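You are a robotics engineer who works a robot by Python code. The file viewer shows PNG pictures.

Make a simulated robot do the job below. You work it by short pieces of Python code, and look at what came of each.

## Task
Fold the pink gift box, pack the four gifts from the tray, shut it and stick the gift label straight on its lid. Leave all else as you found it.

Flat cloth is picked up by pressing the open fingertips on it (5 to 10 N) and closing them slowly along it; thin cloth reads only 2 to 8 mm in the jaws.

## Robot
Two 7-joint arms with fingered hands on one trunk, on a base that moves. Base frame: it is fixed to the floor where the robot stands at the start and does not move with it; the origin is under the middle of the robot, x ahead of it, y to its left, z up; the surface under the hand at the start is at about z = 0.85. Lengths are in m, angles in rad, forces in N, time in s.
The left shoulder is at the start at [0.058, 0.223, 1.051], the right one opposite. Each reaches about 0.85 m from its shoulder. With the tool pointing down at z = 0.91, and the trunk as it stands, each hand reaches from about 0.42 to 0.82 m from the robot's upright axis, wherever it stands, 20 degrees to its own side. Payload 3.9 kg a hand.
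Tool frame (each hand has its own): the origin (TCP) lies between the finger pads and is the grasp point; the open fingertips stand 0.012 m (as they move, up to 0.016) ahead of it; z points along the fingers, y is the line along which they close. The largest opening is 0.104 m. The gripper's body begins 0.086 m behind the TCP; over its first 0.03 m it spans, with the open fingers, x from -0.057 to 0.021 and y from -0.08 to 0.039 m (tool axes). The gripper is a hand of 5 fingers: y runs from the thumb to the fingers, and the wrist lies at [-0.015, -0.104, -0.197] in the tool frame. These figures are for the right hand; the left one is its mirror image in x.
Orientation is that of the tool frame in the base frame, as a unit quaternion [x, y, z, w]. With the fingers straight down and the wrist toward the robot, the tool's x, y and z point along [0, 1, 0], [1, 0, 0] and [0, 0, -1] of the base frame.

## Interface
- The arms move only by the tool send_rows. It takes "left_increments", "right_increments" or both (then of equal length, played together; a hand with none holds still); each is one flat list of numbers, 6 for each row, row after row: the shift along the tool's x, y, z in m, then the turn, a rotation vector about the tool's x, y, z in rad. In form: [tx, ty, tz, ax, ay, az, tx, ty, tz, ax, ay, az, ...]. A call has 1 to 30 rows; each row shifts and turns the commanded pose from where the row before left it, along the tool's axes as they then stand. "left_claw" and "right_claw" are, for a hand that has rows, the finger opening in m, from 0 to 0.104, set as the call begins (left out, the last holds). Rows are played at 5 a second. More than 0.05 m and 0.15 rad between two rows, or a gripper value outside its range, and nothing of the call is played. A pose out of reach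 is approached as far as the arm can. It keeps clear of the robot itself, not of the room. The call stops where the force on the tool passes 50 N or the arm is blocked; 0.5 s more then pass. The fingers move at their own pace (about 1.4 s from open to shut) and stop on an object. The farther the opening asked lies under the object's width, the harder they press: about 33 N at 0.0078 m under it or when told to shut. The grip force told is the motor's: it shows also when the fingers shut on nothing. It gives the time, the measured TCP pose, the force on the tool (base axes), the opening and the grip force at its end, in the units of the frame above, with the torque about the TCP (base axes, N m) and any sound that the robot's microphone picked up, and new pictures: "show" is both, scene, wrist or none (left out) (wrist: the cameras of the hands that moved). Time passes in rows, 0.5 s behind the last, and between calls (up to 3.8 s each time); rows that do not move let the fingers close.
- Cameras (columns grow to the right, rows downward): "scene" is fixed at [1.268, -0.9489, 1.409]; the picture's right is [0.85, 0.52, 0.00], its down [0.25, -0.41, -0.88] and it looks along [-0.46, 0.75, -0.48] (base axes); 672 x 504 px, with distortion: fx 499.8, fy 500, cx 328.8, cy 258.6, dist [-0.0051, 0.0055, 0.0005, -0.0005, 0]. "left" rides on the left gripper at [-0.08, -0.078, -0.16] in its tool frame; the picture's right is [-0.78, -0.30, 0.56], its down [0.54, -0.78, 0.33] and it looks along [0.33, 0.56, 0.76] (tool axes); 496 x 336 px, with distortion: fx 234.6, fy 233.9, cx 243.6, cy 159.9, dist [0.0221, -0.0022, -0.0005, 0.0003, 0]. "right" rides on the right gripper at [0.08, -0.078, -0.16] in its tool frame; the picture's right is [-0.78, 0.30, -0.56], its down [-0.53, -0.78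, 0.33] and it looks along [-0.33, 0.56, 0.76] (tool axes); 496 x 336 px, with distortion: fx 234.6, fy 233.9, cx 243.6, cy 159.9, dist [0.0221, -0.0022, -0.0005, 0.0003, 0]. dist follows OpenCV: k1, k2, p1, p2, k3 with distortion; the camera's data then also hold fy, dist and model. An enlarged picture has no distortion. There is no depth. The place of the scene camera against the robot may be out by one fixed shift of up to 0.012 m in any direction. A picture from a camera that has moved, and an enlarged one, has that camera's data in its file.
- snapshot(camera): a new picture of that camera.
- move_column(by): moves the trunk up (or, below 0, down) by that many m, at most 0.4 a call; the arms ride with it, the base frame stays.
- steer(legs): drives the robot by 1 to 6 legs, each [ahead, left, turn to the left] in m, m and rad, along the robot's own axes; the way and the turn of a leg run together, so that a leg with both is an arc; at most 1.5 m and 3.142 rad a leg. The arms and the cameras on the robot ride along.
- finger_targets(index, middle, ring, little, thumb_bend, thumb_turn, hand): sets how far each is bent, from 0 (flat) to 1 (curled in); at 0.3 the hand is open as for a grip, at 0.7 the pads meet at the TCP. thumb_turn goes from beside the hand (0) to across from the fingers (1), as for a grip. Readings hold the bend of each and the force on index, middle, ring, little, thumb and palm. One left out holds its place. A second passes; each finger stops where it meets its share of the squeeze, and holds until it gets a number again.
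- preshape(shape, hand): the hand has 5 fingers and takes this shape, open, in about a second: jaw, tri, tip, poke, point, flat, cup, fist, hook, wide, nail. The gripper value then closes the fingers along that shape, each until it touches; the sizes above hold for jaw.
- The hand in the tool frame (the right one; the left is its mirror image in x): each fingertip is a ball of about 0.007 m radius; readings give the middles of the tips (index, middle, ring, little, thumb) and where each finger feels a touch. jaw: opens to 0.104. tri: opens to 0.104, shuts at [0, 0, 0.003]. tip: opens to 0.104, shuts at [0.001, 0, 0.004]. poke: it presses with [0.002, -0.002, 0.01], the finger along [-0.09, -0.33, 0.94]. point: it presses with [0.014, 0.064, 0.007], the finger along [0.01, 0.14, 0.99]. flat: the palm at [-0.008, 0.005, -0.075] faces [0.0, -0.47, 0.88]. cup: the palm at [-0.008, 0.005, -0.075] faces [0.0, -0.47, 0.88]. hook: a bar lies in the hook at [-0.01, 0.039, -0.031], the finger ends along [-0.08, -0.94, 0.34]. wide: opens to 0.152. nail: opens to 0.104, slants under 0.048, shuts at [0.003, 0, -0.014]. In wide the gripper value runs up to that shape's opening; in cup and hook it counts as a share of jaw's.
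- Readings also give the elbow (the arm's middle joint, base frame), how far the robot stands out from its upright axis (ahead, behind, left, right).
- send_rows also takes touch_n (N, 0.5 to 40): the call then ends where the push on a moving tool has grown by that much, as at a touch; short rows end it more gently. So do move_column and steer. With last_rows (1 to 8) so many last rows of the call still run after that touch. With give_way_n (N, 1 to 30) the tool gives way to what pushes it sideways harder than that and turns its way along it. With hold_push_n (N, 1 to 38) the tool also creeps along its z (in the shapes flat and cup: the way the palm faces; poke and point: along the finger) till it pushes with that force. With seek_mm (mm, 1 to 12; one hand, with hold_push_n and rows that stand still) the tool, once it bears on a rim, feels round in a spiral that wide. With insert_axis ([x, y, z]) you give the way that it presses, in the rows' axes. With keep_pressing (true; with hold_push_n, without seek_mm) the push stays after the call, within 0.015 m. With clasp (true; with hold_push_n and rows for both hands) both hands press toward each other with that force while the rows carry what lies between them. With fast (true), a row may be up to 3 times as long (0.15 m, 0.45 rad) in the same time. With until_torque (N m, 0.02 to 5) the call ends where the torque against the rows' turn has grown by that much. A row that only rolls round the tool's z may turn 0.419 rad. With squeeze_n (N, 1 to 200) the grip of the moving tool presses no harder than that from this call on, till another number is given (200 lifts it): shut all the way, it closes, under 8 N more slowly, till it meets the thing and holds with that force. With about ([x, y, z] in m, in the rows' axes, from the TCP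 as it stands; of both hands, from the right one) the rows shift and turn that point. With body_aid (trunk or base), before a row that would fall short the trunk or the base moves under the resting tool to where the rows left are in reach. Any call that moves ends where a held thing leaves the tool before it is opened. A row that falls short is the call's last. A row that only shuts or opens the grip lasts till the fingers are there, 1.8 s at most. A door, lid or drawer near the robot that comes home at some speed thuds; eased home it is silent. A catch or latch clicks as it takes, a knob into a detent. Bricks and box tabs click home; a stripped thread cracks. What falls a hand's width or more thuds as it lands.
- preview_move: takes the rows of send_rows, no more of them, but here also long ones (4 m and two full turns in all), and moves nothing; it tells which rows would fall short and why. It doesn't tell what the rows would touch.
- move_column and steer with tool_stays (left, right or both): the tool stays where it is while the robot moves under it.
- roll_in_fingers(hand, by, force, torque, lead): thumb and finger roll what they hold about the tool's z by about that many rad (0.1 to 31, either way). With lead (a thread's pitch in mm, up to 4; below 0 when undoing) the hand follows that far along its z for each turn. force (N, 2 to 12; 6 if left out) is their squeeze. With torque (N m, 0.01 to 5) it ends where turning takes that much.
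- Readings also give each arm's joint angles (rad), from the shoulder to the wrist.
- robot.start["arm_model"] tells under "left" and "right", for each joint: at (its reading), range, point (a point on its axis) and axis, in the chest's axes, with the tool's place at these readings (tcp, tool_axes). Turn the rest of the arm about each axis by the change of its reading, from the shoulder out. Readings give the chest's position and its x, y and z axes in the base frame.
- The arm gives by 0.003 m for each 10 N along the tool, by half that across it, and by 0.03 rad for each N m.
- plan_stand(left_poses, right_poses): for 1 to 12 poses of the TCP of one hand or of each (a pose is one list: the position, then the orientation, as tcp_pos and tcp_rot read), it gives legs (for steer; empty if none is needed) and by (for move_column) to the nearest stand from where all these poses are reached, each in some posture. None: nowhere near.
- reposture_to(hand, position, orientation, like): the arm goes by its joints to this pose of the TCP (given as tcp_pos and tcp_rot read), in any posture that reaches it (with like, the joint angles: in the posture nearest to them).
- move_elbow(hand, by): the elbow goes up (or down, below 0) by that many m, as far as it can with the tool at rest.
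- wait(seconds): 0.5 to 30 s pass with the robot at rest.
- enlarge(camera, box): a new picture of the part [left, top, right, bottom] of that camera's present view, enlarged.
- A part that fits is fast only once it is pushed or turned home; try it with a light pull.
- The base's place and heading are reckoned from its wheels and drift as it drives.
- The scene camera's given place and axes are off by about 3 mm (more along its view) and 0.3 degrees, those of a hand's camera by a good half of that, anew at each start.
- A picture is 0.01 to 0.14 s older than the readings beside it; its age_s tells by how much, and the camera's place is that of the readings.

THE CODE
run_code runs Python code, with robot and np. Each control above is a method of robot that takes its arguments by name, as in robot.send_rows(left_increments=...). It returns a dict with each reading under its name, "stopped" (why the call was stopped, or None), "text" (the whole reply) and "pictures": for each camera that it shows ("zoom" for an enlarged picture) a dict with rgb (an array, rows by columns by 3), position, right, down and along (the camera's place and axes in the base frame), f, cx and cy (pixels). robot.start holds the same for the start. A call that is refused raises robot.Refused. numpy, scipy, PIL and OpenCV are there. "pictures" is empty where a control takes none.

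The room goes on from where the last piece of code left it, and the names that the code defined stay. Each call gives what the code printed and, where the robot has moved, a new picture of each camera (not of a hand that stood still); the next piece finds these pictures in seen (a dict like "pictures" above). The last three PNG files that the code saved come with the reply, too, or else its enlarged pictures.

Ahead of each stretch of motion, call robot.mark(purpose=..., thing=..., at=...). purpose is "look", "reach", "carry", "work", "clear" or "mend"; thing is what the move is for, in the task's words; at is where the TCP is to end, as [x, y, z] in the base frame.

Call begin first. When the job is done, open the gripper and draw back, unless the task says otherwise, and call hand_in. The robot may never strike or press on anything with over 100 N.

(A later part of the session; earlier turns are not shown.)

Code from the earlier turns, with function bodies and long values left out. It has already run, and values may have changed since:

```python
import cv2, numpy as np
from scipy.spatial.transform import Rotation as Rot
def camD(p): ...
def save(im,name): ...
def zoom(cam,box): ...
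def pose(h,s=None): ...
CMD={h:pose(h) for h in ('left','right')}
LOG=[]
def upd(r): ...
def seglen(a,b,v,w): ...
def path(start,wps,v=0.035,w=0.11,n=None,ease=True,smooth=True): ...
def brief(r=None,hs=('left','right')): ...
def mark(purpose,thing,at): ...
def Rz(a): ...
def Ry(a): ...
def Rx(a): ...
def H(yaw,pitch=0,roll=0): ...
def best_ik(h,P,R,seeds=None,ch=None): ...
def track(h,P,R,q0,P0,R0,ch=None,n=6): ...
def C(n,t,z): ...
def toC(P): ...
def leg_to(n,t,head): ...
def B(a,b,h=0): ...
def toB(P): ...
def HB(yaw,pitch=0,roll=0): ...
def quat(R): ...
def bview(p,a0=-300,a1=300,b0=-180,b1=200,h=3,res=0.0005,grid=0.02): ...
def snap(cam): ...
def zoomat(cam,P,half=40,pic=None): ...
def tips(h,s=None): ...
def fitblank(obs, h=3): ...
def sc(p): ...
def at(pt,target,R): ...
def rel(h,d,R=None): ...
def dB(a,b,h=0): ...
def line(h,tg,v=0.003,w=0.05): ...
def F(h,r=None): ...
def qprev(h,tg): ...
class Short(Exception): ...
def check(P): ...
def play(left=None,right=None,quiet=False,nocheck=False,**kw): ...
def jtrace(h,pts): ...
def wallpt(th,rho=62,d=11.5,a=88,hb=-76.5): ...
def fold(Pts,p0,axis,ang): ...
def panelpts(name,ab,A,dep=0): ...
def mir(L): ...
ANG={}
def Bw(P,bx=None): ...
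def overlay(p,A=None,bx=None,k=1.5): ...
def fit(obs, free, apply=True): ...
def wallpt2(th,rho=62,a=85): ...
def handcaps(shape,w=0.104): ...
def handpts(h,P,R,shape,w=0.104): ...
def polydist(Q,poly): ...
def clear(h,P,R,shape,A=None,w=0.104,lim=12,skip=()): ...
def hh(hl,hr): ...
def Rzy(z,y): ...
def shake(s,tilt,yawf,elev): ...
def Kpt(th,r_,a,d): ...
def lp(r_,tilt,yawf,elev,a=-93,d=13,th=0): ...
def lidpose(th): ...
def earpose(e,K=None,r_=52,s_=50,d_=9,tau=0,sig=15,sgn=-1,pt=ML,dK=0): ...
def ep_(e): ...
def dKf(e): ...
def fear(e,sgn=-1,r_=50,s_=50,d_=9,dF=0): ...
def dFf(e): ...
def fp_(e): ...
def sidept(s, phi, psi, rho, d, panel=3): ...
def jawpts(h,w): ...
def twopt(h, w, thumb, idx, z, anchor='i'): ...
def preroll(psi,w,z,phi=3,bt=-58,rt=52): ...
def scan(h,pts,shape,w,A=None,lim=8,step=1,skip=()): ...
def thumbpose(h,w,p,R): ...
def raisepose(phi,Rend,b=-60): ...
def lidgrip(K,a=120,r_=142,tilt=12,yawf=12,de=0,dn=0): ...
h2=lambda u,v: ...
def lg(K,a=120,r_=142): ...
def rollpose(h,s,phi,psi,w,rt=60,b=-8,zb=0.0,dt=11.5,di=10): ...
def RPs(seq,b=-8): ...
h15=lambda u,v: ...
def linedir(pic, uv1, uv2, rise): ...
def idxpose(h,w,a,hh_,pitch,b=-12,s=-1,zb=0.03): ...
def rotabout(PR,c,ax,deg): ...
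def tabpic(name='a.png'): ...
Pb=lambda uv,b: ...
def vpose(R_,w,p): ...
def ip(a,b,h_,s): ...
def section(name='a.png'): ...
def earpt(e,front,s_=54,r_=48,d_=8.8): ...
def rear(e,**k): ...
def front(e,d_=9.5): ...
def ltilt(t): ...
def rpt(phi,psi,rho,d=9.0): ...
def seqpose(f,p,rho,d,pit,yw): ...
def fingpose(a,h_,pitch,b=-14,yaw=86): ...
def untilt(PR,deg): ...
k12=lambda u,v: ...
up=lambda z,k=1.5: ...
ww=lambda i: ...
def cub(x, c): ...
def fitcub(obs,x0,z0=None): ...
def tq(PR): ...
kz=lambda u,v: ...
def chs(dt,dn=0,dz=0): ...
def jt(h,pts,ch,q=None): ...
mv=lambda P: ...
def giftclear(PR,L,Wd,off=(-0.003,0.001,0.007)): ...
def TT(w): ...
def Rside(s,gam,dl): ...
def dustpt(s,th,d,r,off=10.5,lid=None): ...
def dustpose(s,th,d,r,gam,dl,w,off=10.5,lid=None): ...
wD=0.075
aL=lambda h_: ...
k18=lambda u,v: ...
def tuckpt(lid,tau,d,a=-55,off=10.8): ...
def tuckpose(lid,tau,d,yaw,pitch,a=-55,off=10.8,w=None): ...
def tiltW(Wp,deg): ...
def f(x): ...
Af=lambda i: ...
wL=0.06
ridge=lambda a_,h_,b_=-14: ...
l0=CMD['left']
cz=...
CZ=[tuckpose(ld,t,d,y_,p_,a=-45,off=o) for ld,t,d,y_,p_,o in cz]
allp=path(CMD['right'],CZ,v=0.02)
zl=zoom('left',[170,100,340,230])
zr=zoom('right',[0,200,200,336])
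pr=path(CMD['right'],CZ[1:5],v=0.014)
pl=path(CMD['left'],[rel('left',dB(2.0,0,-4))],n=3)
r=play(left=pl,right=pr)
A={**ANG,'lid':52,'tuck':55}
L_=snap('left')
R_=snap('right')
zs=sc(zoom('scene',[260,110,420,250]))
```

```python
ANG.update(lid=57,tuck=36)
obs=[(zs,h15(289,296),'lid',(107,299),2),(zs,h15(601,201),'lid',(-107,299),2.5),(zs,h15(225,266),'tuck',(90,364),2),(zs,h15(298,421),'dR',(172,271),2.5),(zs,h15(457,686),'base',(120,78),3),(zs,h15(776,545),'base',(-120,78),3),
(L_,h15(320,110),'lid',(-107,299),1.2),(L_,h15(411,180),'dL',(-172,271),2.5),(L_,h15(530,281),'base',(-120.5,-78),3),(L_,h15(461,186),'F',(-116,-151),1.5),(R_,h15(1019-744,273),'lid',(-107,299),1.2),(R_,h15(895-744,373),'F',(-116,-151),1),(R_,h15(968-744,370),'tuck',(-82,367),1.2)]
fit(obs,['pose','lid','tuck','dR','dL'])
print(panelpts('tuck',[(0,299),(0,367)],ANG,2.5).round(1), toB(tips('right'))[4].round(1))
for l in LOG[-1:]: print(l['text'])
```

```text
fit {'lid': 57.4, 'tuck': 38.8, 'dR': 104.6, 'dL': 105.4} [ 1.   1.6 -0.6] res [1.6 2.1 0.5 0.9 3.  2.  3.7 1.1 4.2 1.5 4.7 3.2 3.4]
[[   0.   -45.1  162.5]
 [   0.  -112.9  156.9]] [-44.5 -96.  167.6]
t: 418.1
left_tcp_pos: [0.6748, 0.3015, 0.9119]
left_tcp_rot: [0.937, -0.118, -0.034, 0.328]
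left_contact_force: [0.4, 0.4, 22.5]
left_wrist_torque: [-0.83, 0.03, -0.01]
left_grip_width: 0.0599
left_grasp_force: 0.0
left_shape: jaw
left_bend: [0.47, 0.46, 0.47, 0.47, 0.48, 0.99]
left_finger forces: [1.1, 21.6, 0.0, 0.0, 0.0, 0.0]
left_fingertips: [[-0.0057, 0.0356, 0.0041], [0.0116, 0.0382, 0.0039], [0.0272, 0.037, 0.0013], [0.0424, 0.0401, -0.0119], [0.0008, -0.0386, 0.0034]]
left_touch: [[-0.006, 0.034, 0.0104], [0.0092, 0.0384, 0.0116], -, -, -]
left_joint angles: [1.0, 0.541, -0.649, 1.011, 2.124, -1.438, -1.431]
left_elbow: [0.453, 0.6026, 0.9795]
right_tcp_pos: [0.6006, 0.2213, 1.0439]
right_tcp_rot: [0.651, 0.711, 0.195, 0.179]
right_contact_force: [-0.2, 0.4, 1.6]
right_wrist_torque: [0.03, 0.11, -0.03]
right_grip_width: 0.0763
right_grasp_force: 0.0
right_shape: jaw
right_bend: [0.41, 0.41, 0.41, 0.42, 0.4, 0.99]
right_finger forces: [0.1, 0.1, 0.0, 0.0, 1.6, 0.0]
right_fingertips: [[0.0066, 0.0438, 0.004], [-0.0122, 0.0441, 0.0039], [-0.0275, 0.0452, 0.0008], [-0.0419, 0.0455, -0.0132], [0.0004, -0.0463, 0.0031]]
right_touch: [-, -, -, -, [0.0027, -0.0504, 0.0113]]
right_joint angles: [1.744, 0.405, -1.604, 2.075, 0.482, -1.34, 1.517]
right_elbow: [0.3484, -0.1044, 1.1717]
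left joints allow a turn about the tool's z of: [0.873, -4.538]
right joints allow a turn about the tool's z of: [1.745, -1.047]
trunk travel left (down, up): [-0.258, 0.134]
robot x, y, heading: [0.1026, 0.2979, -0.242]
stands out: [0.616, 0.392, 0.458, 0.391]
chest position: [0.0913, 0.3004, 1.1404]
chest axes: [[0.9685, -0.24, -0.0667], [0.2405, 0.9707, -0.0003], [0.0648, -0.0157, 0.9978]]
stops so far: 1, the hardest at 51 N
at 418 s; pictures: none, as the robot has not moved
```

```python
cz2=[(57,48,49,18,34),(56.5,58,48,18,37),(56,68,46.5,18,40)]
CZ2=[tuckpose(ld,t,d,y_,p_,a=-45) for ld,t,d,y_,p_ in cz2]
print([toB(p[0]+p[1]@TT(wD)).round(0) for p in CZ2])
r=play(right=path(CMD['right'],CZ2,v=0.007))
brief(r,['left']); print(toB(tips('right'))[4].round(0),r['right_touch'])
A={**ANG,'lid':56,'tuck':68}
L_=snap('left'); R_=snap('right'); zs=sc(zoom('scene',[260,110,420,250]))
save(np.hstack([overlay(L_,A),overlay(R_,A)]),'a.png'); save(overlay(zs,A,k=1.5),'b.png')
```

```text
[array([-45., -95., 160.]), array([-45., -92., 153.]), array([-45., -88., 147.])]
t 419.4 stopped: None
  right [0.6009 0.2202 1.0293] err [-2.4  0.8  0.6] rot 0.007 F [-1.4, 1.0, 1.6] T [-0.02, 0.12, 0.01] w 0.0727 ff [0.0, 0.1, 0.0, 0.0, 1.9, 0.1] q [1.656, 0.414, -1.674, 2.133, 0.182, -1.384, 1.616]
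  text: ["right joints allow a turn about the tool's z of: [1.571, -3.142]", 'stops so far: 1, the hardest at 51 N']
t 419.4 stopped: None
  left [0.6741 0.3023 0.9129] err [-0.5 -1.6 17.4] rot 0.046 F [-0.3, -1.4, 23.4] T [-0.85, 0.01, -0.03] w 0.0598 ff [0.1, 23.2, 0.0, 0.0, 0.0, 0.0] q [1.0, 0.541, -0.649, 1.014, 2.124, -1.436, -1.431]
  text: ["right joints allow a turn about the tool's z of: [1.571, -3.142]", 'stops so far: 1, the hardest at 51 N']
[-46. -90. 150.] [None, None, None, None, [0.0052, -0.0514, 0.0106]]
at 419 s; pictures: scene, right, a.png, b.png
```

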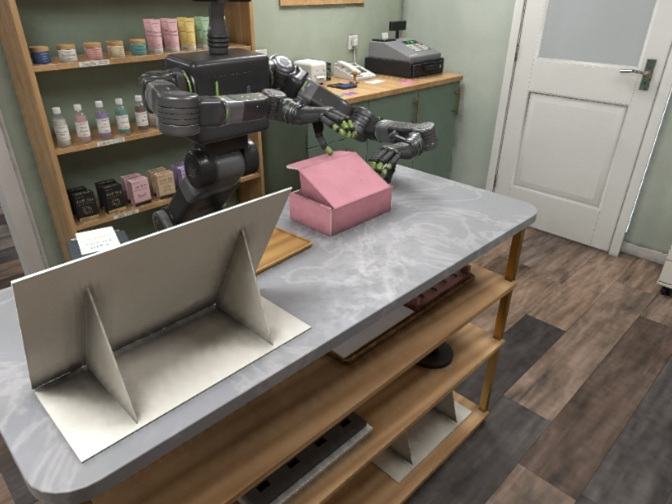

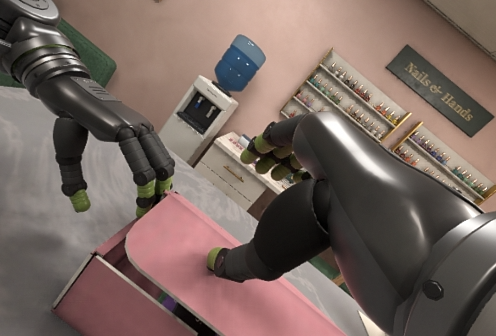

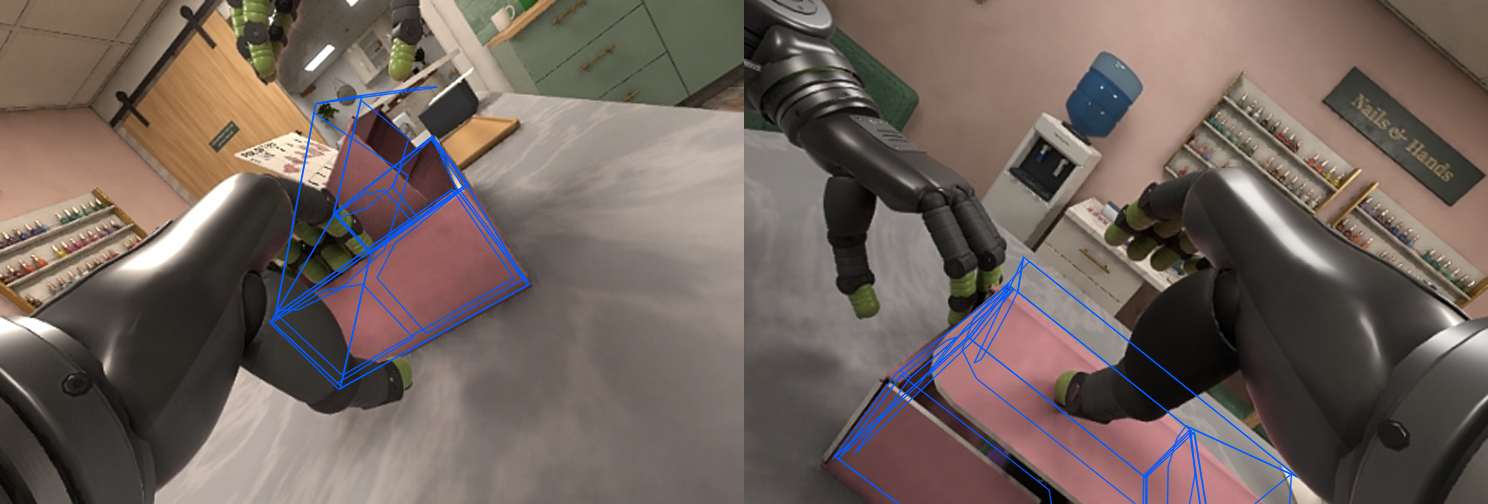

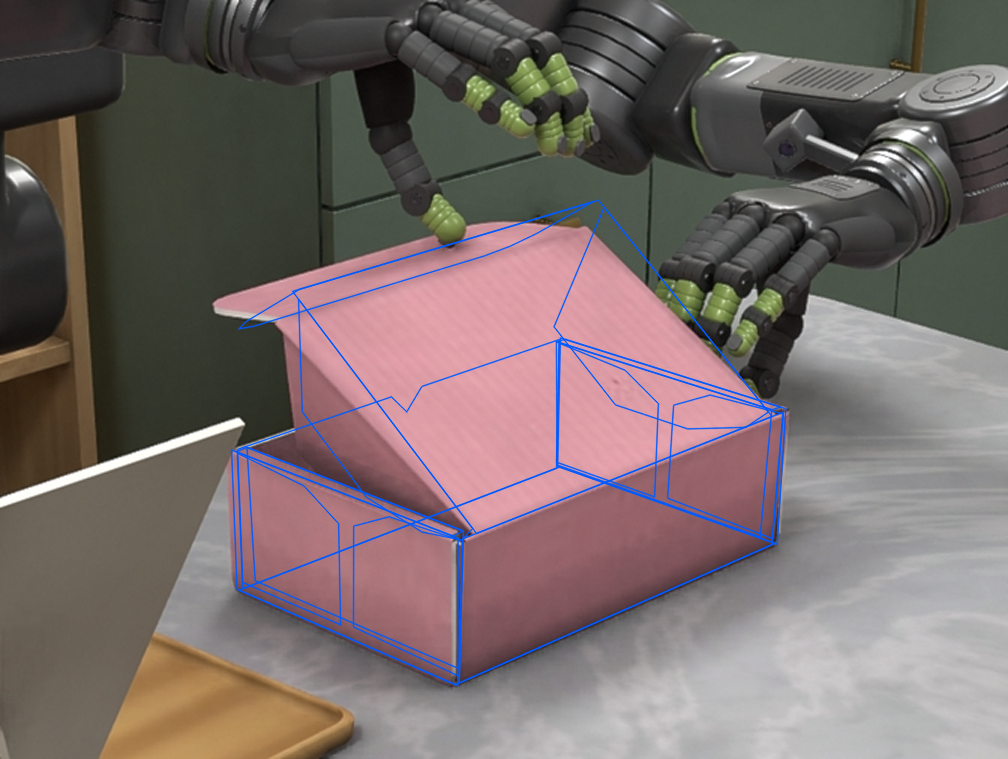

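```python
ANG.update(lid=65,tuck=40)
zl=zoom('left',[200,10,340,150])
obs=[(zs,h15(277,322),'lid',(107,299),2),(zs,h15(586,227),'lid',(-107,299),2.5),(zs,h15(214,308),'tuck',(90,364),1.5),(zs,h15(457,686),'base',(120,78),3),(zs,h15(776,545),'base',(-120,78),3),
(L_,h15(341,129),'lid',(-107,299),1.2),(L_,h15(450,59),'tuck',(-82,367),1.2),(L_,h15(530,281),'base',(-120.5,-78),3),(L_,h15(461,186),'F',(-116,-151),1.5),(R_,h15(1000-744,285),'lid',(-107,299),1.2),(R_,h15(883-744,380),'F',(-116,-151),1),(R_,h15(941-744,393),'tuck',(-82,367),1.2)]
fit(obs,['pose','lid','tuck'])
cr=panelpts('tuck',[(0,299),(0,367)],ANG,0); u=(cr[1]-cr[0])/68; v=toB(tips('right'))[4]-cr[0]; print(cr.round(1),'d',v[1:]@u[1:],'off',np.cross(u[1:],v[1:]))
save(np.hstack([up(zl,1.5),overlay(zl,k=1.5)]),'a.png')
wT=0.104
rp=[(64,39,44,16,28,0.088),(64,38,53,14,14,0.104),(64.5,38,60,12,0,0.104)]
fo=[(65,46,59.5,12,3),(65,56,58.5,12,7),(64,68,57.5,12,12),(61,82,56.5,12,17),(58,95,55.5,12,21),(58,106,54.5,12,25)]
RP_=[tuckpose(ld,t,d,y_,p_,a=-45,w=w_) for ld,t,d,y_,p_,w_ in rp]; FO=[tuckpose(ld,t,d,y_,p_,a=-45,w=wT) for ld,t,d,y_,p_ in fo]
for s_,p in zip(rp+fo,RP_+FO): print(s_,toB(p[0]+p[1]@TT(wT)).round(0),panelpts('tuck',(0,367),{**ANG,'lid':s_[0],'tuck':s_[1]},2.5)[0,1:].round(0),clear('right',*p,'jaw',{'lid':s_[0],'tuck':s_[1]},wT,lim=14),hh((*pose('left'),'jaw',wL),(*p,'jaw',wT)))
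print(check({'right':path(CMD['right'],RP_+FO,v=0.012)}))
```

```text
fit {'lid': 64.2, 'tuck': 39.5} [-1.2 -0.5 -0.5] res [2.  0.8 2.5 2.7 2.5 7.9 6.6 6.  2.2 2.9 6.9 5. ]
[[   0.   -54.   144.8]
 [   0.  -120.4  130.4]] d 34.25295121089803 off -12.532205028208722
(64, 39, 44, 16, 28, 0.088) [ -43. -106.  143.] [-121.  134.] tuck/t2:-2 (80, 'm0', 'i2')
(64, 38, 53, 14, 14, 0.104) [ -45. -108.  146.] [-121.  135.] tuck/t2:0 (61, 'm0', 'i2')
(64.5, 38, 60, 12, 0, 0.104) [ -45. -115.  143.] [-122.  134.] lid/i2:13 tuck/t2:0 (49, 'm1', 'i2')
(65, 46, 59.5, 12, 3) [ -45. -115.  133.] [-120.  123.] lid/i2:11 lid/m2:12 tuck/t2:0 (47, 'm1', 'i2')
(65, 56, 58.5, 12, 7) [ -45. -111.  124.] [-115.  112.] lid/i2:11 lid/m2:12 tuck/t2:0 (46, 'm1', 'i2')
(64, 68, 57.5, 12, 12) [ -45. -104.  116.] [-107.  103.] tuck/t2:-1 (48, 'm1', 'i2')
(61, 82, 56.5, 12, 17) [-45. -94. 115.] [-94. 100.] tuck/t2:-1 (53, 'r1', 'i2')
(58, 95, 55.5, 12, 21) [-45. -82. 115.] [-80. 100.] tuck/t2:-1 (57, 'r0', 'i2')
(58, 106, 54.5, 12, 25) [-45. -73. 110.] [-69.  95.] tuck/t2:-1 (59, 'r0', 'i2')
None
at 419 s; pictures: scene, a.png
```

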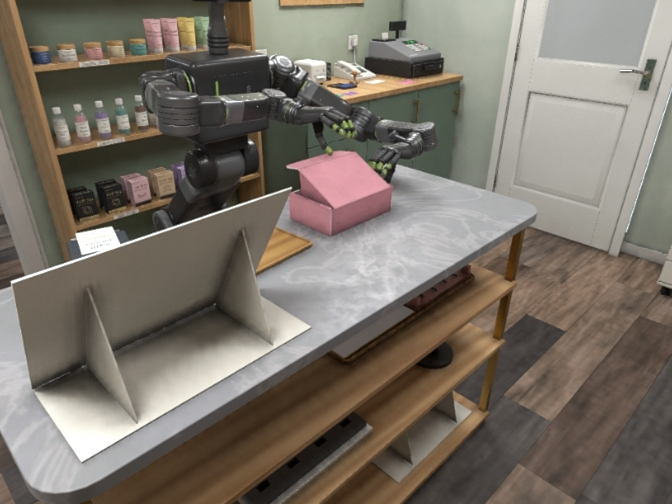

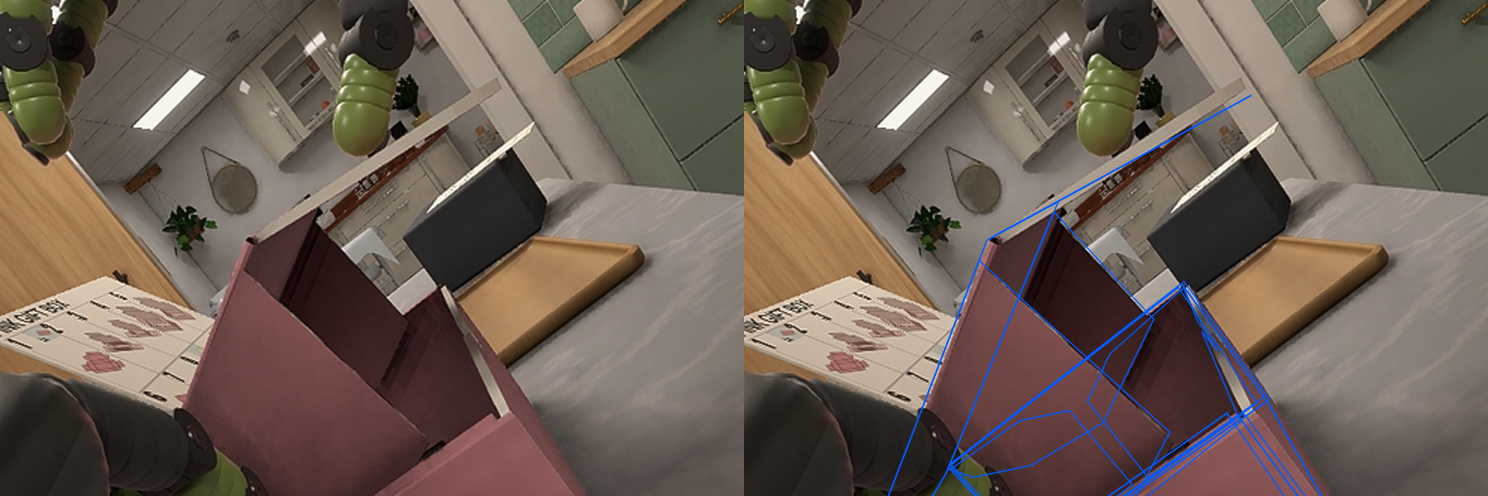

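```python
rp=[(63,38,43,16,28,0.096),(63.5,38,51,14,13,0.104),(64.5,38,57.5,12,-2,0.104)]
RP_=[tuckpose(ld,t,d,y_,p_,a=-45,w=w_) for ld,t,d,y_,p_,w_ in rp]
r=play(right=path(CMD['right'],RP_,v=0.02,w=0.09),right_claw=wT)
print(toB(tips('right'))[4].round(0),r['right_touch'],r['right_fingertips'][4])
zl=zoom('left',[220,0,360,140]); A={**ANG,'lid':64.5,'tuck':38}
save(np.hstack([up(zl,1.5),overlay(zl,A,k=1.5)]),'a.png')
```

```text
t 422.5 stopped: None
  right [0.605  0.2234 0.9944] err [-1.6  0.7 -0.3] rot 0.008 F [1.0, 0.6, 1.2] T [0.0, 0.07, 0.01] w 0.0938 ff [0.0, 0.1, 0.0, 0.1, 1.1, 0.0] q [1.723, 0.241, -1.515, 1.655, 1.091, -1.426, 1.229]
  text: ["right joints allow a turn about the tool's z of: [1.745, -2.269]", 'stops so far: 1, the hardest at 51 N']
[ -47. -110.  144.] [None, None, None, None, [0.0011, -0.0542, 0.0083]] [0.0012, -0.0554, 0.0019]
at 423 s; pictures: scene, right, a.png
```

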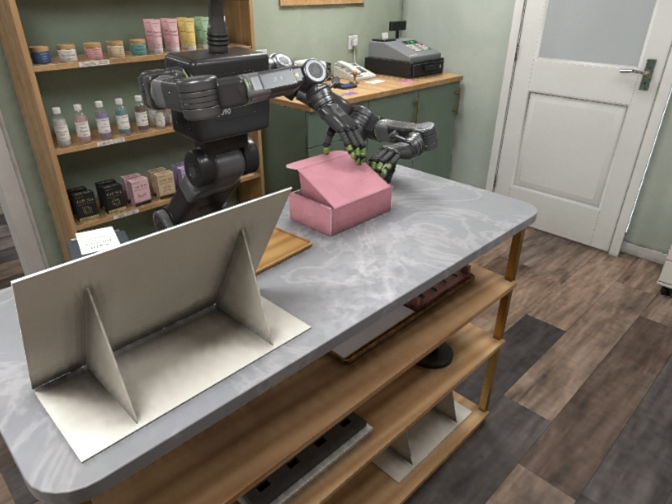

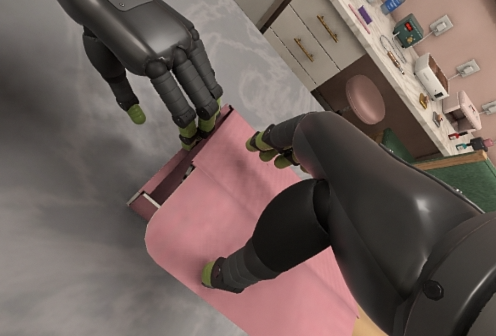

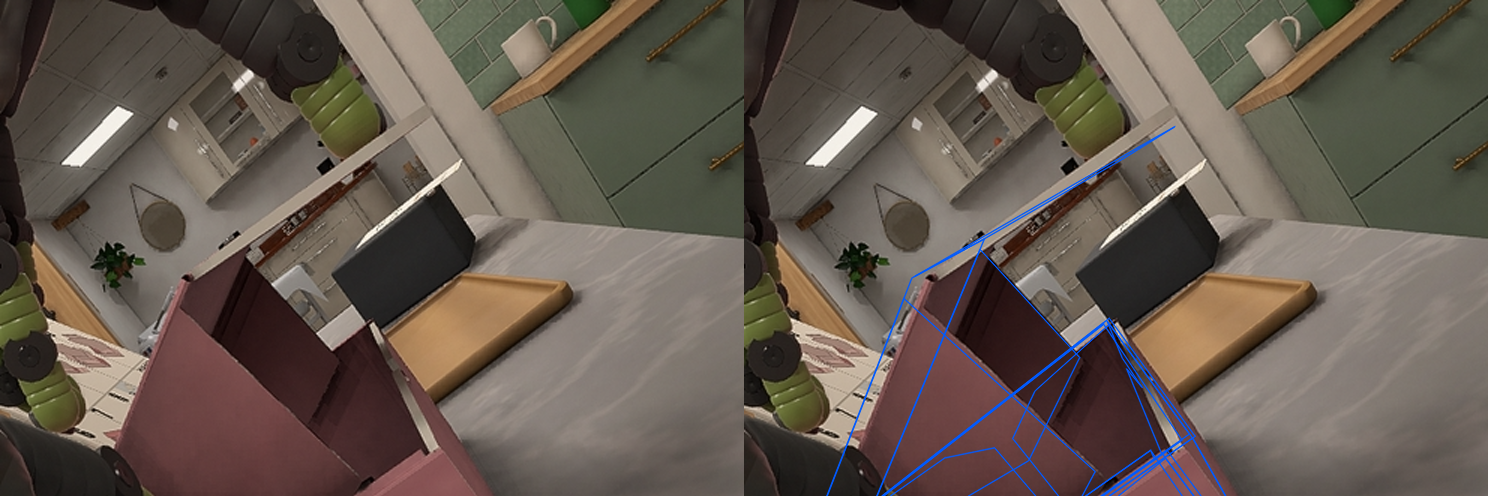

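```python
r=upd(robot.wait(seconds=0.5)); TTa=np.array(r['right_fingertips'][4]); print(TTa,toB(tips('right'))[4].round(1))
def tp(ld,t,d,yaw,pit,a=-46,off=9.5): return at(TTa,B(*tuckpt(ld,t,d,a,off)),HB(yaw,pit))
fo=[(65,44,55,12,0),(65,55,54,12,4),(64.5,66,53,12,9),(63,76,52,12,14)]
FO=[tp(*s_) for s_ in fo]; print([toB(p[0]+p[1]@TTa).round(0) for p in FO])
r=play(right=path(CMD['right'],FO,v=0.007))
brief(r,['left']); print(toB(tips('right'))[4].round(0),r['right_touch'],r['right_fingertips'][4])
zl=zoom('left',[220,0,360,140]); A={**ANG,'lid':63,'tuck':76}
save(np.hstack([up(zl,1.5),overlay(zl,A,k=1.5)]),'a.png')
```

```text
[-0.0001 -0.056   0.0021] [ -46.3 -108.5  143.7]
[array([ -46., -110.,  135.]), array([ -46., -107.,  126.]), array([ -46., -102.,  118.]), array([-46., -95., 116.])]
t 427.0 stopped: None
  right [0.6184 0.2207 0.9822] err [0.1 1.2 1. ] rot 0.007 F [-0.7, -0.3, 0.8] T [-0.01, 0.11, -0.01] w 0.0935 ff [0.1, 0.0, 0.0, 0.0, 1.5, 0.0] q [1.695, 0.293, -1.611, 1.833, 0.742, -1.36, 1.44]
  text: ["right joints allow a turn about the tool's z of: [2.094, -3.665]", 'stops so far: 1, the hardest at 51 N']
t 427.0 stopped: None
  left [0.6746 0.3026 0.9129] err [ 0.  -1.3 17.4] rot 0.046 F [0.4, 0.1, 23.5] T [-0.89, 0.04, 0.05] w 0.0597 ff [0.1, 23.3, 0.1, 0.0, 0.0, 0.1] q [0.998, 0.539, -0.649, 1.009, 2.122, -1.436, -1.436]
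  text: ["right joints allow a turn about the tool's z of: [2.094, -3.665]", 'stops so far: 1, the hardest at 51 N']
[-48. -96. 118.] [None, None, None, None, [-0.0036, -0.0597, 0.0078]] [0.0015, -0.0562, 0.0003]
at 427 s; pictures: scene, right, a.png
```

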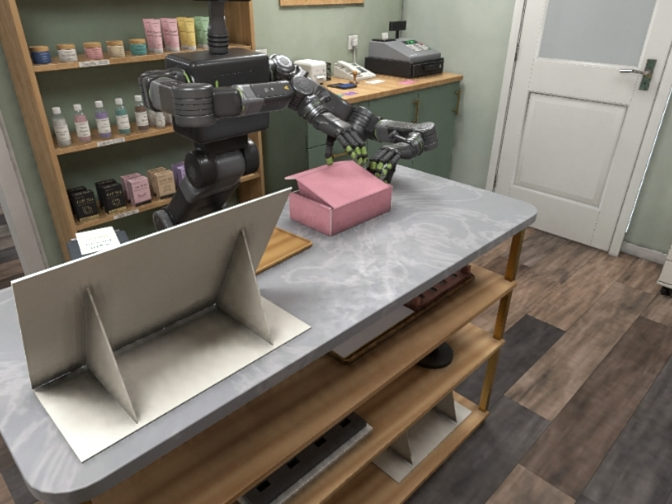

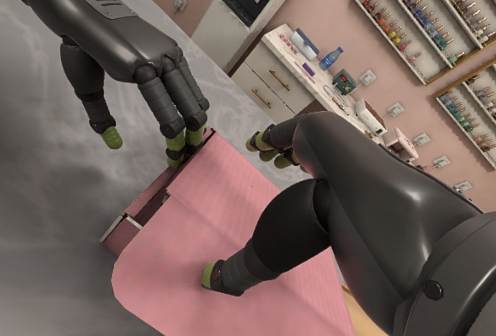

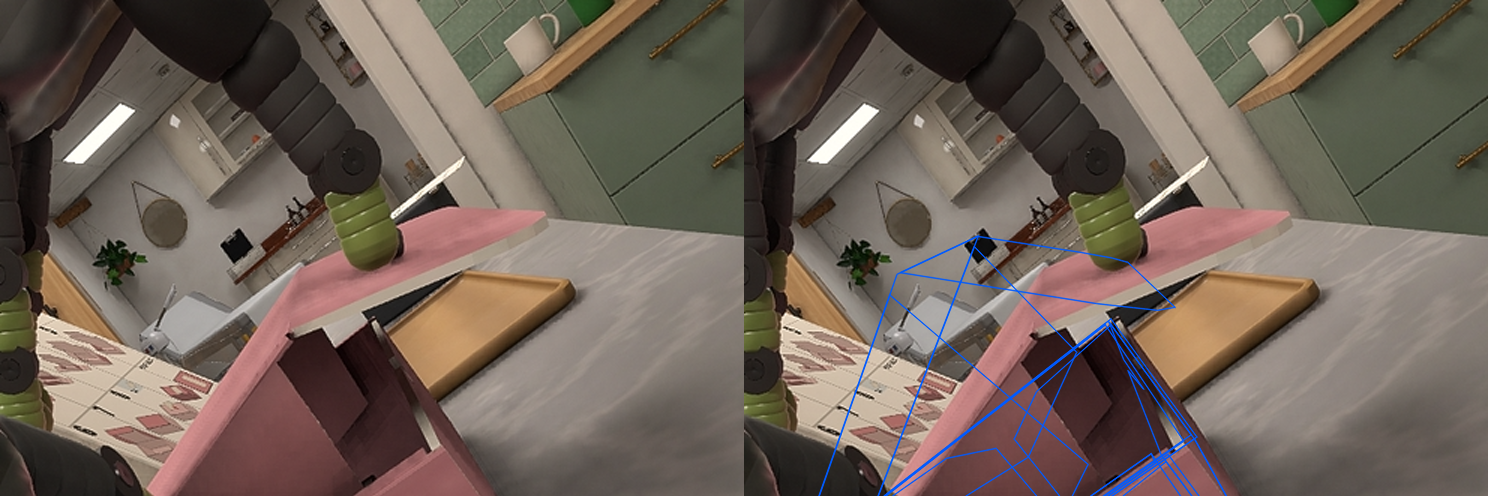

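```python
ANG.update(lid=77,tuck=35)
def tk0(ld,t,d,a=-55): return tuckpt(ld,t,d,a,1.25)
r0=CMD['right']
prePin=(B(-45,-150,172),HB(16,78))
W=[at(TTa,B(-46,-101,150),HB(12,20)),at(TTa,B(-44,-112,186),HB(13,32)),at(TTa,B(-42,-152,172),HB(15,55)),prePin]
pr=path(r0,W,v=0.03,w=0.12)
print(len(pr),check({'right':pr}))
J=jtrace('right',pr)
for i,p in enumerate(pr):
    print(i,toB(p[0]+p[1]@TTa).round(0),toB(p[0]+p[1]@[0.006,0.054,0.004]).round(0),J[i].round(2),'|45:',clear('right',*p,'jaw',{'lid':45,'tuck':32},0.095,lim=6),'|58:',clear('right',*p,'jaw',{'lid':58,'tuck':32},0.095,lim=6),hh((*pose('left'),'jaw',wL),(*p,'jaw',0.095))[0])
fold=[(50,32,80),(42,50,84),(32,72,88),(23,92,90),(17,106,90)]
FP=[(B(*tk0(ld,t,48)),HB(14,p_)) for ld,t,p_ in fold]
print(check({'right':pr+path(prePin,FP,v=0.02)})); print(jtrace('right',pr+path(prePin,FP,v=0.02))[len(pr)::2].round(2))
for s_,p in zip(fold,FP): print(s_,toB(p[0]).round(0),clear('right',*p,'jaw',{'lid':s_[0],'tuck':s_[1]},0.003,lim=10))
```

```text
12 None
0 [-46. -96. 124.] [-74.   7. 151.] [ 1.72  0.29 -1.62  1.85  0.73 -1.36  1.47  0.  ] |45: lid/m2:-7 lid/i2:-7 lid/r2:-3 lid/i1:2 lid/m1:5 lid/l2:6 tuck/t0:0 |58: tuck/t1:-11 tuck/t0:2 54
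1 [ -46. -100.  145.] [-74.   1. 180.] [ 1.77  0.3  -1.63  1.9   0.71 -1.39  1.51  0.  ] |45: lid/i2:6 tuck/t0:5 |58: tuck/t1:-8 tuck/t2:-8 69
2 [ -45. -105.  170.] [-73.  -8. 215.] [ 1.83  0.32 -1.64  1.98  0.65 -1.41  1.58  0.01] |45:  |58: tuck/t2:-1 97
3 [ -44. -111.  186.] [-71. -20. 242.] [ 1.87  0.33 -1.67  2.07  0.56 -1.45  1.66  0.01] |45:  |58:  120
4 [ -43. -121.  182.] [-70. -37. 248.] [ 1.88  0.33 -1.73  2.16  0.41 -1.51  1.76  0.02] |45:  |58:  128
5 [ -43. -135.  178.] [-68. -59. 254.] [ 1.88  0.31 -1.8   2.25  0.26 -1.61  1.85  0.03] |45:  |58:  138
6 [ -42. -147.  174.] [-66. -80. 258.] [ 1.85  0.29 -1.85  2.31  0.09 -1.72  1.88  0.07] |45:  |58:  149
7 [ -42. -154.  170.] [-64. -96. 262.] [ 1.55  0.33 -1.71  2.35 -0.24 -1.78  1.62  0.1 ] |45:  |58:  156
8 [ -42. -158.  160.] [ -61. -110.  257.] [ 1.2   0.35 -1.57  2.35 -0.6  -1.66  1.37  0.07] |45:  |58:  157
9 [ -42. -160.  142.] [ -58. -123.  245.] [ 0.99  0.37 -1.54  2.31 -0.88 -1.52  1.34  0.04] |45:  |58:  156
10 [ -42. -160.  124.] [ -56. -134.  230.] [ 0.87  0.4  -1.54  2.25 -1.11 -1.41  1.41  0.02] |45:  |58:  153
11 [ -42. -159.  117.] [ -55. -137.  224.] [ 0.8   0.41 -1.51  2.22 -1.2  -1.35  1.44  0.01] |45:  |58:  151
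Traceback (most recent call last):
  File "code262", line 12, in <module>
    FP=[(B(*tk0(ld,t,48)),HB(14,p_)) for ld,t,p_ in fold]
            ~~~^^^^^^^^^
  File "code262", line 2, in tk0
    def tk0(ld,t,d,a=-55): return tuckpt(ld,t,d,a,1.25)
                                  ~~~~~~^^^^^^^^^^^^^^^
  File "code243", line 3, in tuckpt
    A={**ANG,'lid':lid,'tuck':tau}; return panelpts('tuck',(a,299+d),A,off)[0]
                                           ~~~~~~~~^^^^^^^^^^^^^^^^^^^^^^^^
  File "code56", line 12, in panelpts
    if name=='tuck': P=fold(P,np.array([0,HBF+WH+LIDL,z]),[1,0,0],g(name))
                       ~~~~^^^^^^^^^^^^^^^^^^^^^^^^^^^^^^^^^^^^^^^^^^^^^^^
TypeError: 'list' object is not callable
at 429 s; pictures: scene
```

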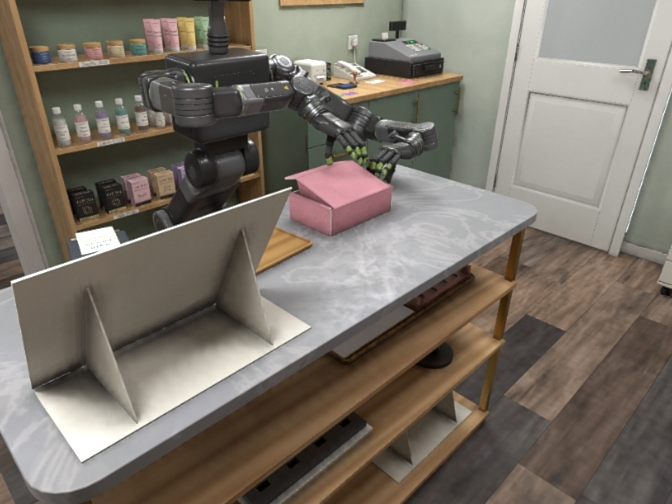

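```python
import linecache
src=[l for l in linecache.getlines('code56') if 'fold' in l and 'def ' in l]; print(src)
ls=linecache.getlines('code56'); i=[k for k,l in enumerate(ls) if l.startswith('def fold')]
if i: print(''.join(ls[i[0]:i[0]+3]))
fl_=fold
def fold(P,c,ax,deg): return c+(P-c)@Rot.from_rotvec(np.array(ax,float)*np.radians(deg)).as_matrix().T
print(panelpts('tuck',[(0,299),(0,367)],{**ANG,'lid':64.2,'tuck':39.5},0).round(1))
FP=[(B(*tk0(ld,t,48)),HB(14,p_)) for ld,t,p_ in fl_]
print(check({'right':pr+path(prePin,FP,v=0.02)})); print(jtrace('right',pr+path(prePin,FP,v=0.02))[len(pr)::2].round(2))
for s_,p in zip(fl_,FP): print(s_,toB(p[0]).round(0),clear('right',*p,'jaw',{'lid':s_[0],'tuck':s_[1]},0.003,lim=10))
```

```text
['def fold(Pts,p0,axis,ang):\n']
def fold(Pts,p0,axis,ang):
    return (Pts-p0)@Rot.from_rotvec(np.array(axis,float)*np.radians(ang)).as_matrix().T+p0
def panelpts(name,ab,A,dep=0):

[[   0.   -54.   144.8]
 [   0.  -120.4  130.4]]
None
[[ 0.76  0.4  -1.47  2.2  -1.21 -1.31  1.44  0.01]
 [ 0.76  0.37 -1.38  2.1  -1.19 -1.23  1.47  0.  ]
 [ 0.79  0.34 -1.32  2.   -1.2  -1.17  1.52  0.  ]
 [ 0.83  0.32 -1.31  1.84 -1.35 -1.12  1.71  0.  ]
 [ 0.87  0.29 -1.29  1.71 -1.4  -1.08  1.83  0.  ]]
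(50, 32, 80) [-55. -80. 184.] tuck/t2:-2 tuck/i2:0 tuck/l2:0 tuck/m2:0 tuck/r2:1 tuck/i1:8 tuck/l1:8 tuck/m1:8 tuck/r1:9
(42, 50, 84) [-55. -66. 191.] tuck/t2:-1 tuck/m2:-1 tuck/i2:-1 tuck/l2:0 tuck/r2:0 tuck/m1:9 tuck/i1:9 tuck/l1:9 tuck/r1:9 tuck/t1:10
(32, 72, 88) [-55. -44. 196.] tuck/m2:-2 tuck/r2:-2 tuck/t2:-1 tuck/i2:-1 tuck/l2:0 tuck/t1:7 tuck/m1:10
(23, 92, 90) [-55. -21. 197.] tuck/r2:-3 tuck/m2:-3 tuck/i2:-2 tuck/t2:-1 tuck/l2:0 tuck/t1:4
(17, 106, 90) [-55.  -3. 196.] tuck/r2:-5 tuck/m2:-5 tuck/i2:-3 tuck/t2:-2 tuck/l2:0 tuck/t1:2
at 432 s; pictures: scene
```

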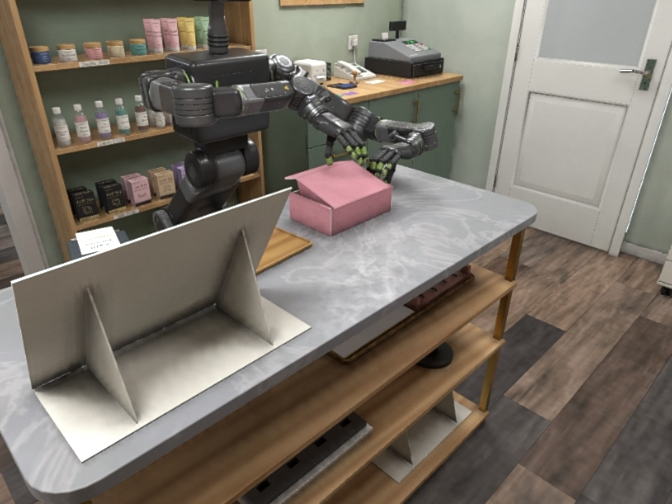

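```python
mark('mend','tuck flap of the gift box lid: take it between thumb and fingers',prePin[0])
r=play(right=pr)
brief(r,['left']); print(toB(tips('right')).round(0))
ANG.update(lid=50,tuck=32)
L_=snap('left'); R_=snap('right'); zs=sc(zoom('scene',[260,100,420,250]))
save(np.hstack([overlay(L_),overlay(R_)]),'a.png'); save(overlay(zs,k=1.5),'b.png')
```

```text
t 434.6 stopped: None
  right [0.5096 0.2342 1.0209] err [-1.   0.2 -1.1] rot 0.008 F [-0.3, -0.4, 0.1] T [-0.02, 0.0, 0.01] w 0.102 ff [0.0, 0.1, 0.1, 0.0, 0.1, 0.0] q [1.489, 0.229, -2.157, 2.232, -0.855, -1.981, 1.803]
  text: ["right joints allow a turn about the tool's z of: [1.571, -2.618]", 'stops so far: 1, the hardest at 51 N']
t 434.6 stopped: None
  left [0.6745 0.3028 0.9128] err [-0.1 -1.1 17.3] rot 0.046 F [0.9, 0.2, 24.0] T [-0.87, 0.03, 0.06] w 0.0597 ff [0.3, 23.1, 0.0, 0.1, 0.0, 0.1] q [0.998, 0.541, -0.649, 1.012, 2.124, -1.436, -1.433]
  text: ["right joints allow a turn about the tool's z of: [1.571, -2.618]", 'stops so far: 1, the hardest at 51 N']
[[ -56. -137.  228.]
 [ -40. -133.  228.]
 [ -22. -131.  229.]
 [  -2. -146.  231.]
 [ -42. -161.  113.]]
at 435 s; pictures: scene, right, a.png, b.png
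```

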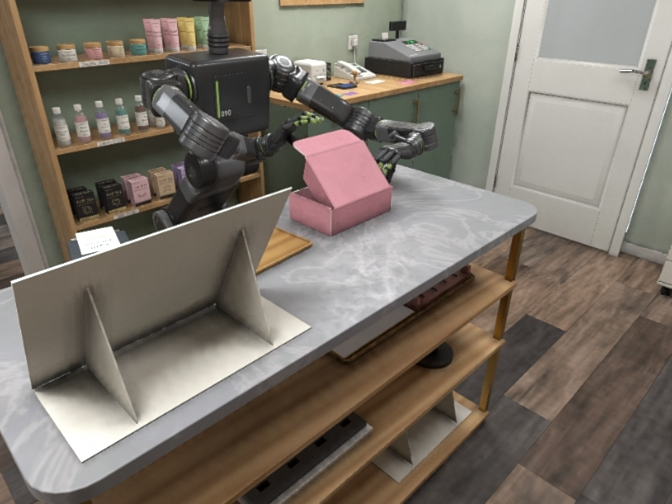

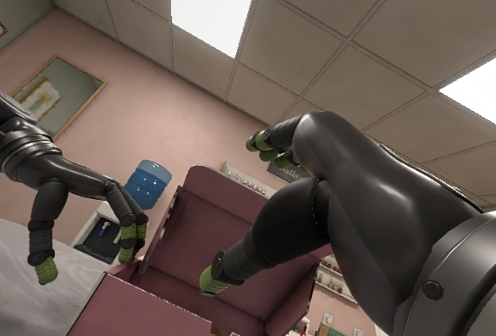

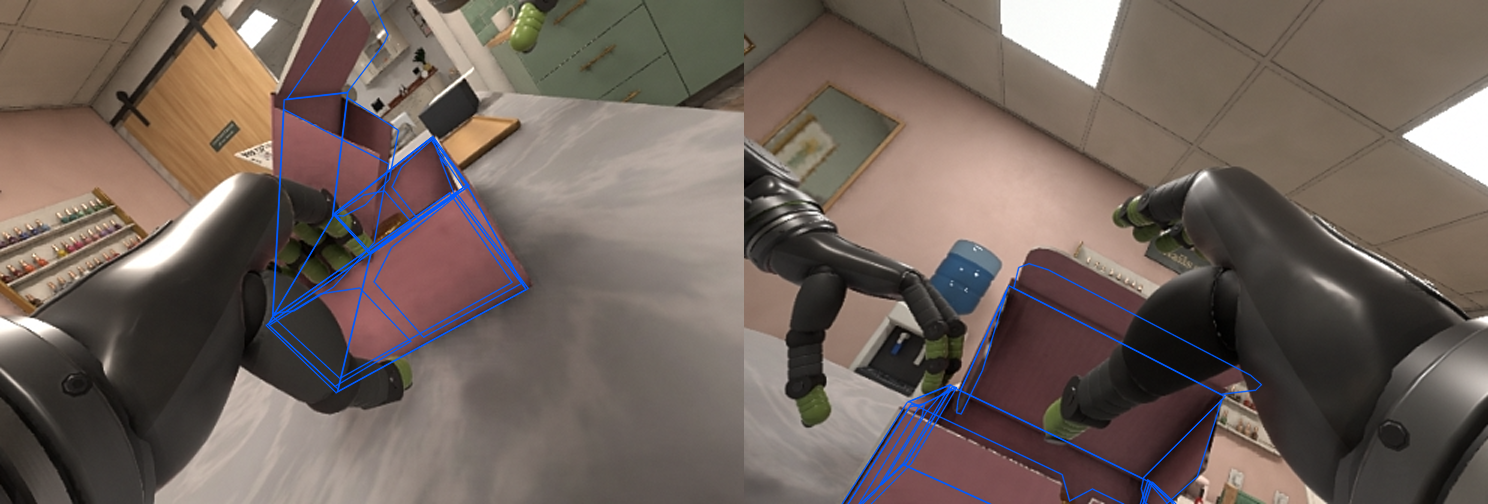

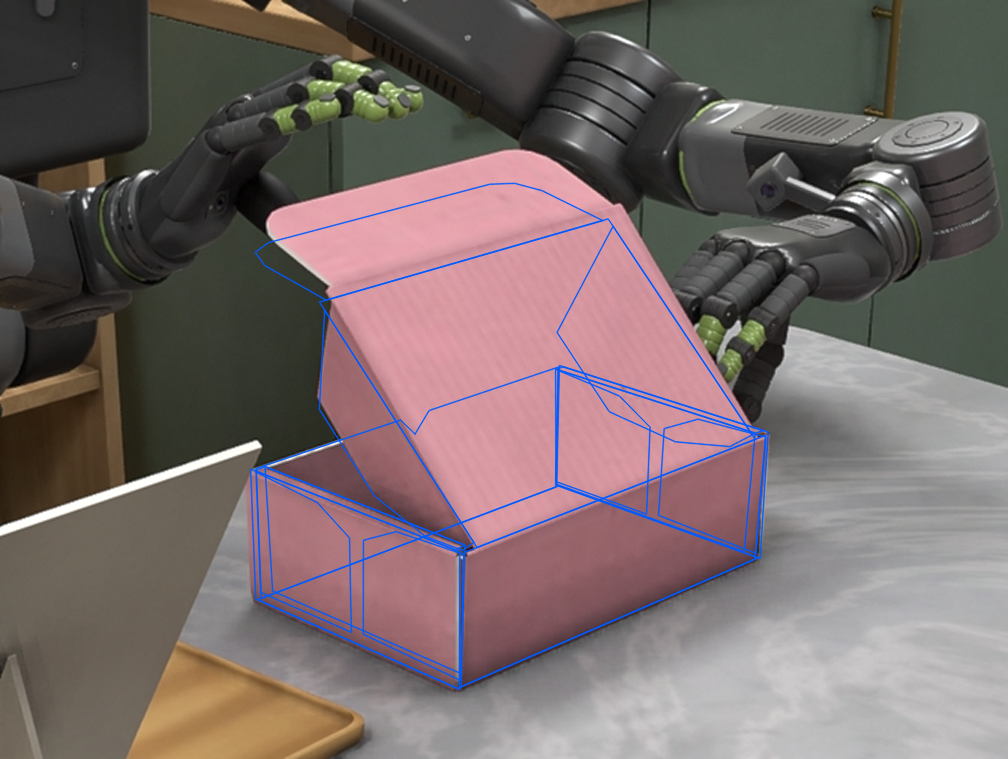

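```python
obs=[(zs,h15(327,289),'lid',(107,299),2),(zs,h15(621,205),'lid',(-107,299),2.5),(zs,h15(279,208),'tuck',(82,367),2.5),(zs,h15(516,150),'tuck',(-82,367),2.5),(zs,h15(459,690),'base',(120,78),3),(zs,h15(759,560),'base',(-120,78),3),(zs,h15(255,600),'base',(120.5,-78),3),
(L_,h15(275,94),'lid',(-107,299),1.2),(L_,h15(530,281),'base',(-120.5,-78),3),(L_,h15(461,186),'F',(-116,-151),1.5),(R_,h15(1013-744,279),'lid',(-107,299),1.2),(R_,h15(908-744,408),'F',(-116,-151),1),(R_,h15(1052-744,251),'tuck',(-82,367),1.2),(R_,h15(950-744,388),'K',(-116,150),1)]
fit(obs,['pose','lid','tuck'])
print(panelpts('tuck',[(0,299),(0,367)],ANG,1.25).round(1))
L0_,T0_=float(ANG['lid']),float(ANG['tuck'])
fl_=[(L0_,T0_,74),(42,42,79),(33,66,85),(23,90,89),(16,107,90)]
FP=[(B(*tk0(ld,t,47)),HB(14,p_)) for ld,t,p_ in fl_]
pr=path(CMD['right'],[(FP[0][0]+dB(2,-38,4),FP[0][1]),FP[0]],v=0.022)
print(len(pr),check({'right':pr+path(FP[0],FP[1:],v=0.02)}))
for i,p in enumerate(pr): print(toB(p[0]).round(0),clear('right',*p,'jaw',None,max(0.04,0.102-0.015*(i+1)),lim=14))
```

```text
fit {'lid': 46.7, 'tuck': 25.8} [-1.6 -1.7  0. ] res [0.8 1.7 0.3 8.1 1.9 0.9 1.9 4.  7.6 2.6 1.7 3.1 3.7 2.2]
[[  0.  -27.  182.6]
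 [  0.  -91.3 204.7]]
6 None
[ -45. -144.  178.] 
[ -48. -130.  193.] 
[ -52. -114.  201.] 
[-55. -97. 202.] 
[-55. -78. 200.] 
[-55. -71. 198.]
at 435 s; pictures: scene
```

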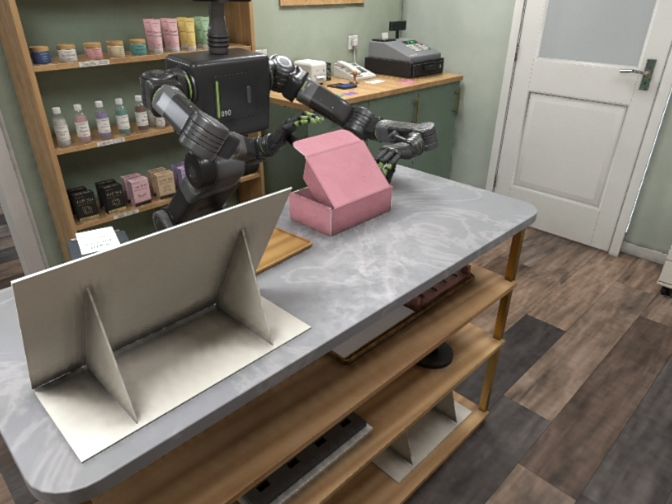

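```python
mark('reach','tuck flap of the gift box lid',FP[0][0])
r=play(right=pr,right_claw=0.04,quiet=True)
r=play(right=[FP[0]]*4,right_claw=0.0,squeeze_n=200)
brief(r,['left']); print(toB(tips('right')).round(0))
zs=sc(zoom('scene',[260,100,420,250])); R_=snap('right'); save(np.hstack([overlay(zs,k=1.0),overlay(R_)[:506] if overlay(R_).shape[0]>=506 else np.vstack([overlay(R_),np.zeros((2,744,3),np.uint8)])]),'a.png')
```

```text
t 438.8 stopped: None
  right [0.5876 0.227  1.0464] err [-0.3  0.5 -1.5] rot 0.013 F [0.3, -0.5, 0.3] T [-0.21, 0.01, 0.11] w 0.0002 ff [14.7, 10.6, 4.6, 1.7, 31.1, 0.0] q [1.4, 0.335, -1.84, 2.087, -0.73, -1.628, 1.733]
  text: ["right joints allow a turn about the tool's z of: [1.745, -2.443]", 'stops so far: 1, the hardest at 51 N']
t 438.8 stopped: None
  left [0.674  0.3018 0.9117] err [-0.6 -2.1 16.2] rot 0.049 F [0.2, 1.1, 23.9] T [-0.86, 0.01, -0.03] w 0.0597 ff [0.1, 23.3, 0.0, 0.0, 0.0, 0.1] q [0.997, 0.539, -0.649, 1.005, 2.122, -1.44, -1.44]
  text: ["right joints allow a turn about the tool's z of: [1.745, -2.443]", 'stops so far: 1, the hardest at 51 N']
[[-62. -68. 201.]
 [-43. -63. 201.]
 [-28. -64. 201.]
 [-11. -71. 204.]
 [-56. -71. 189.]]
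at 439 s; pictures: scene, right, a.png
```

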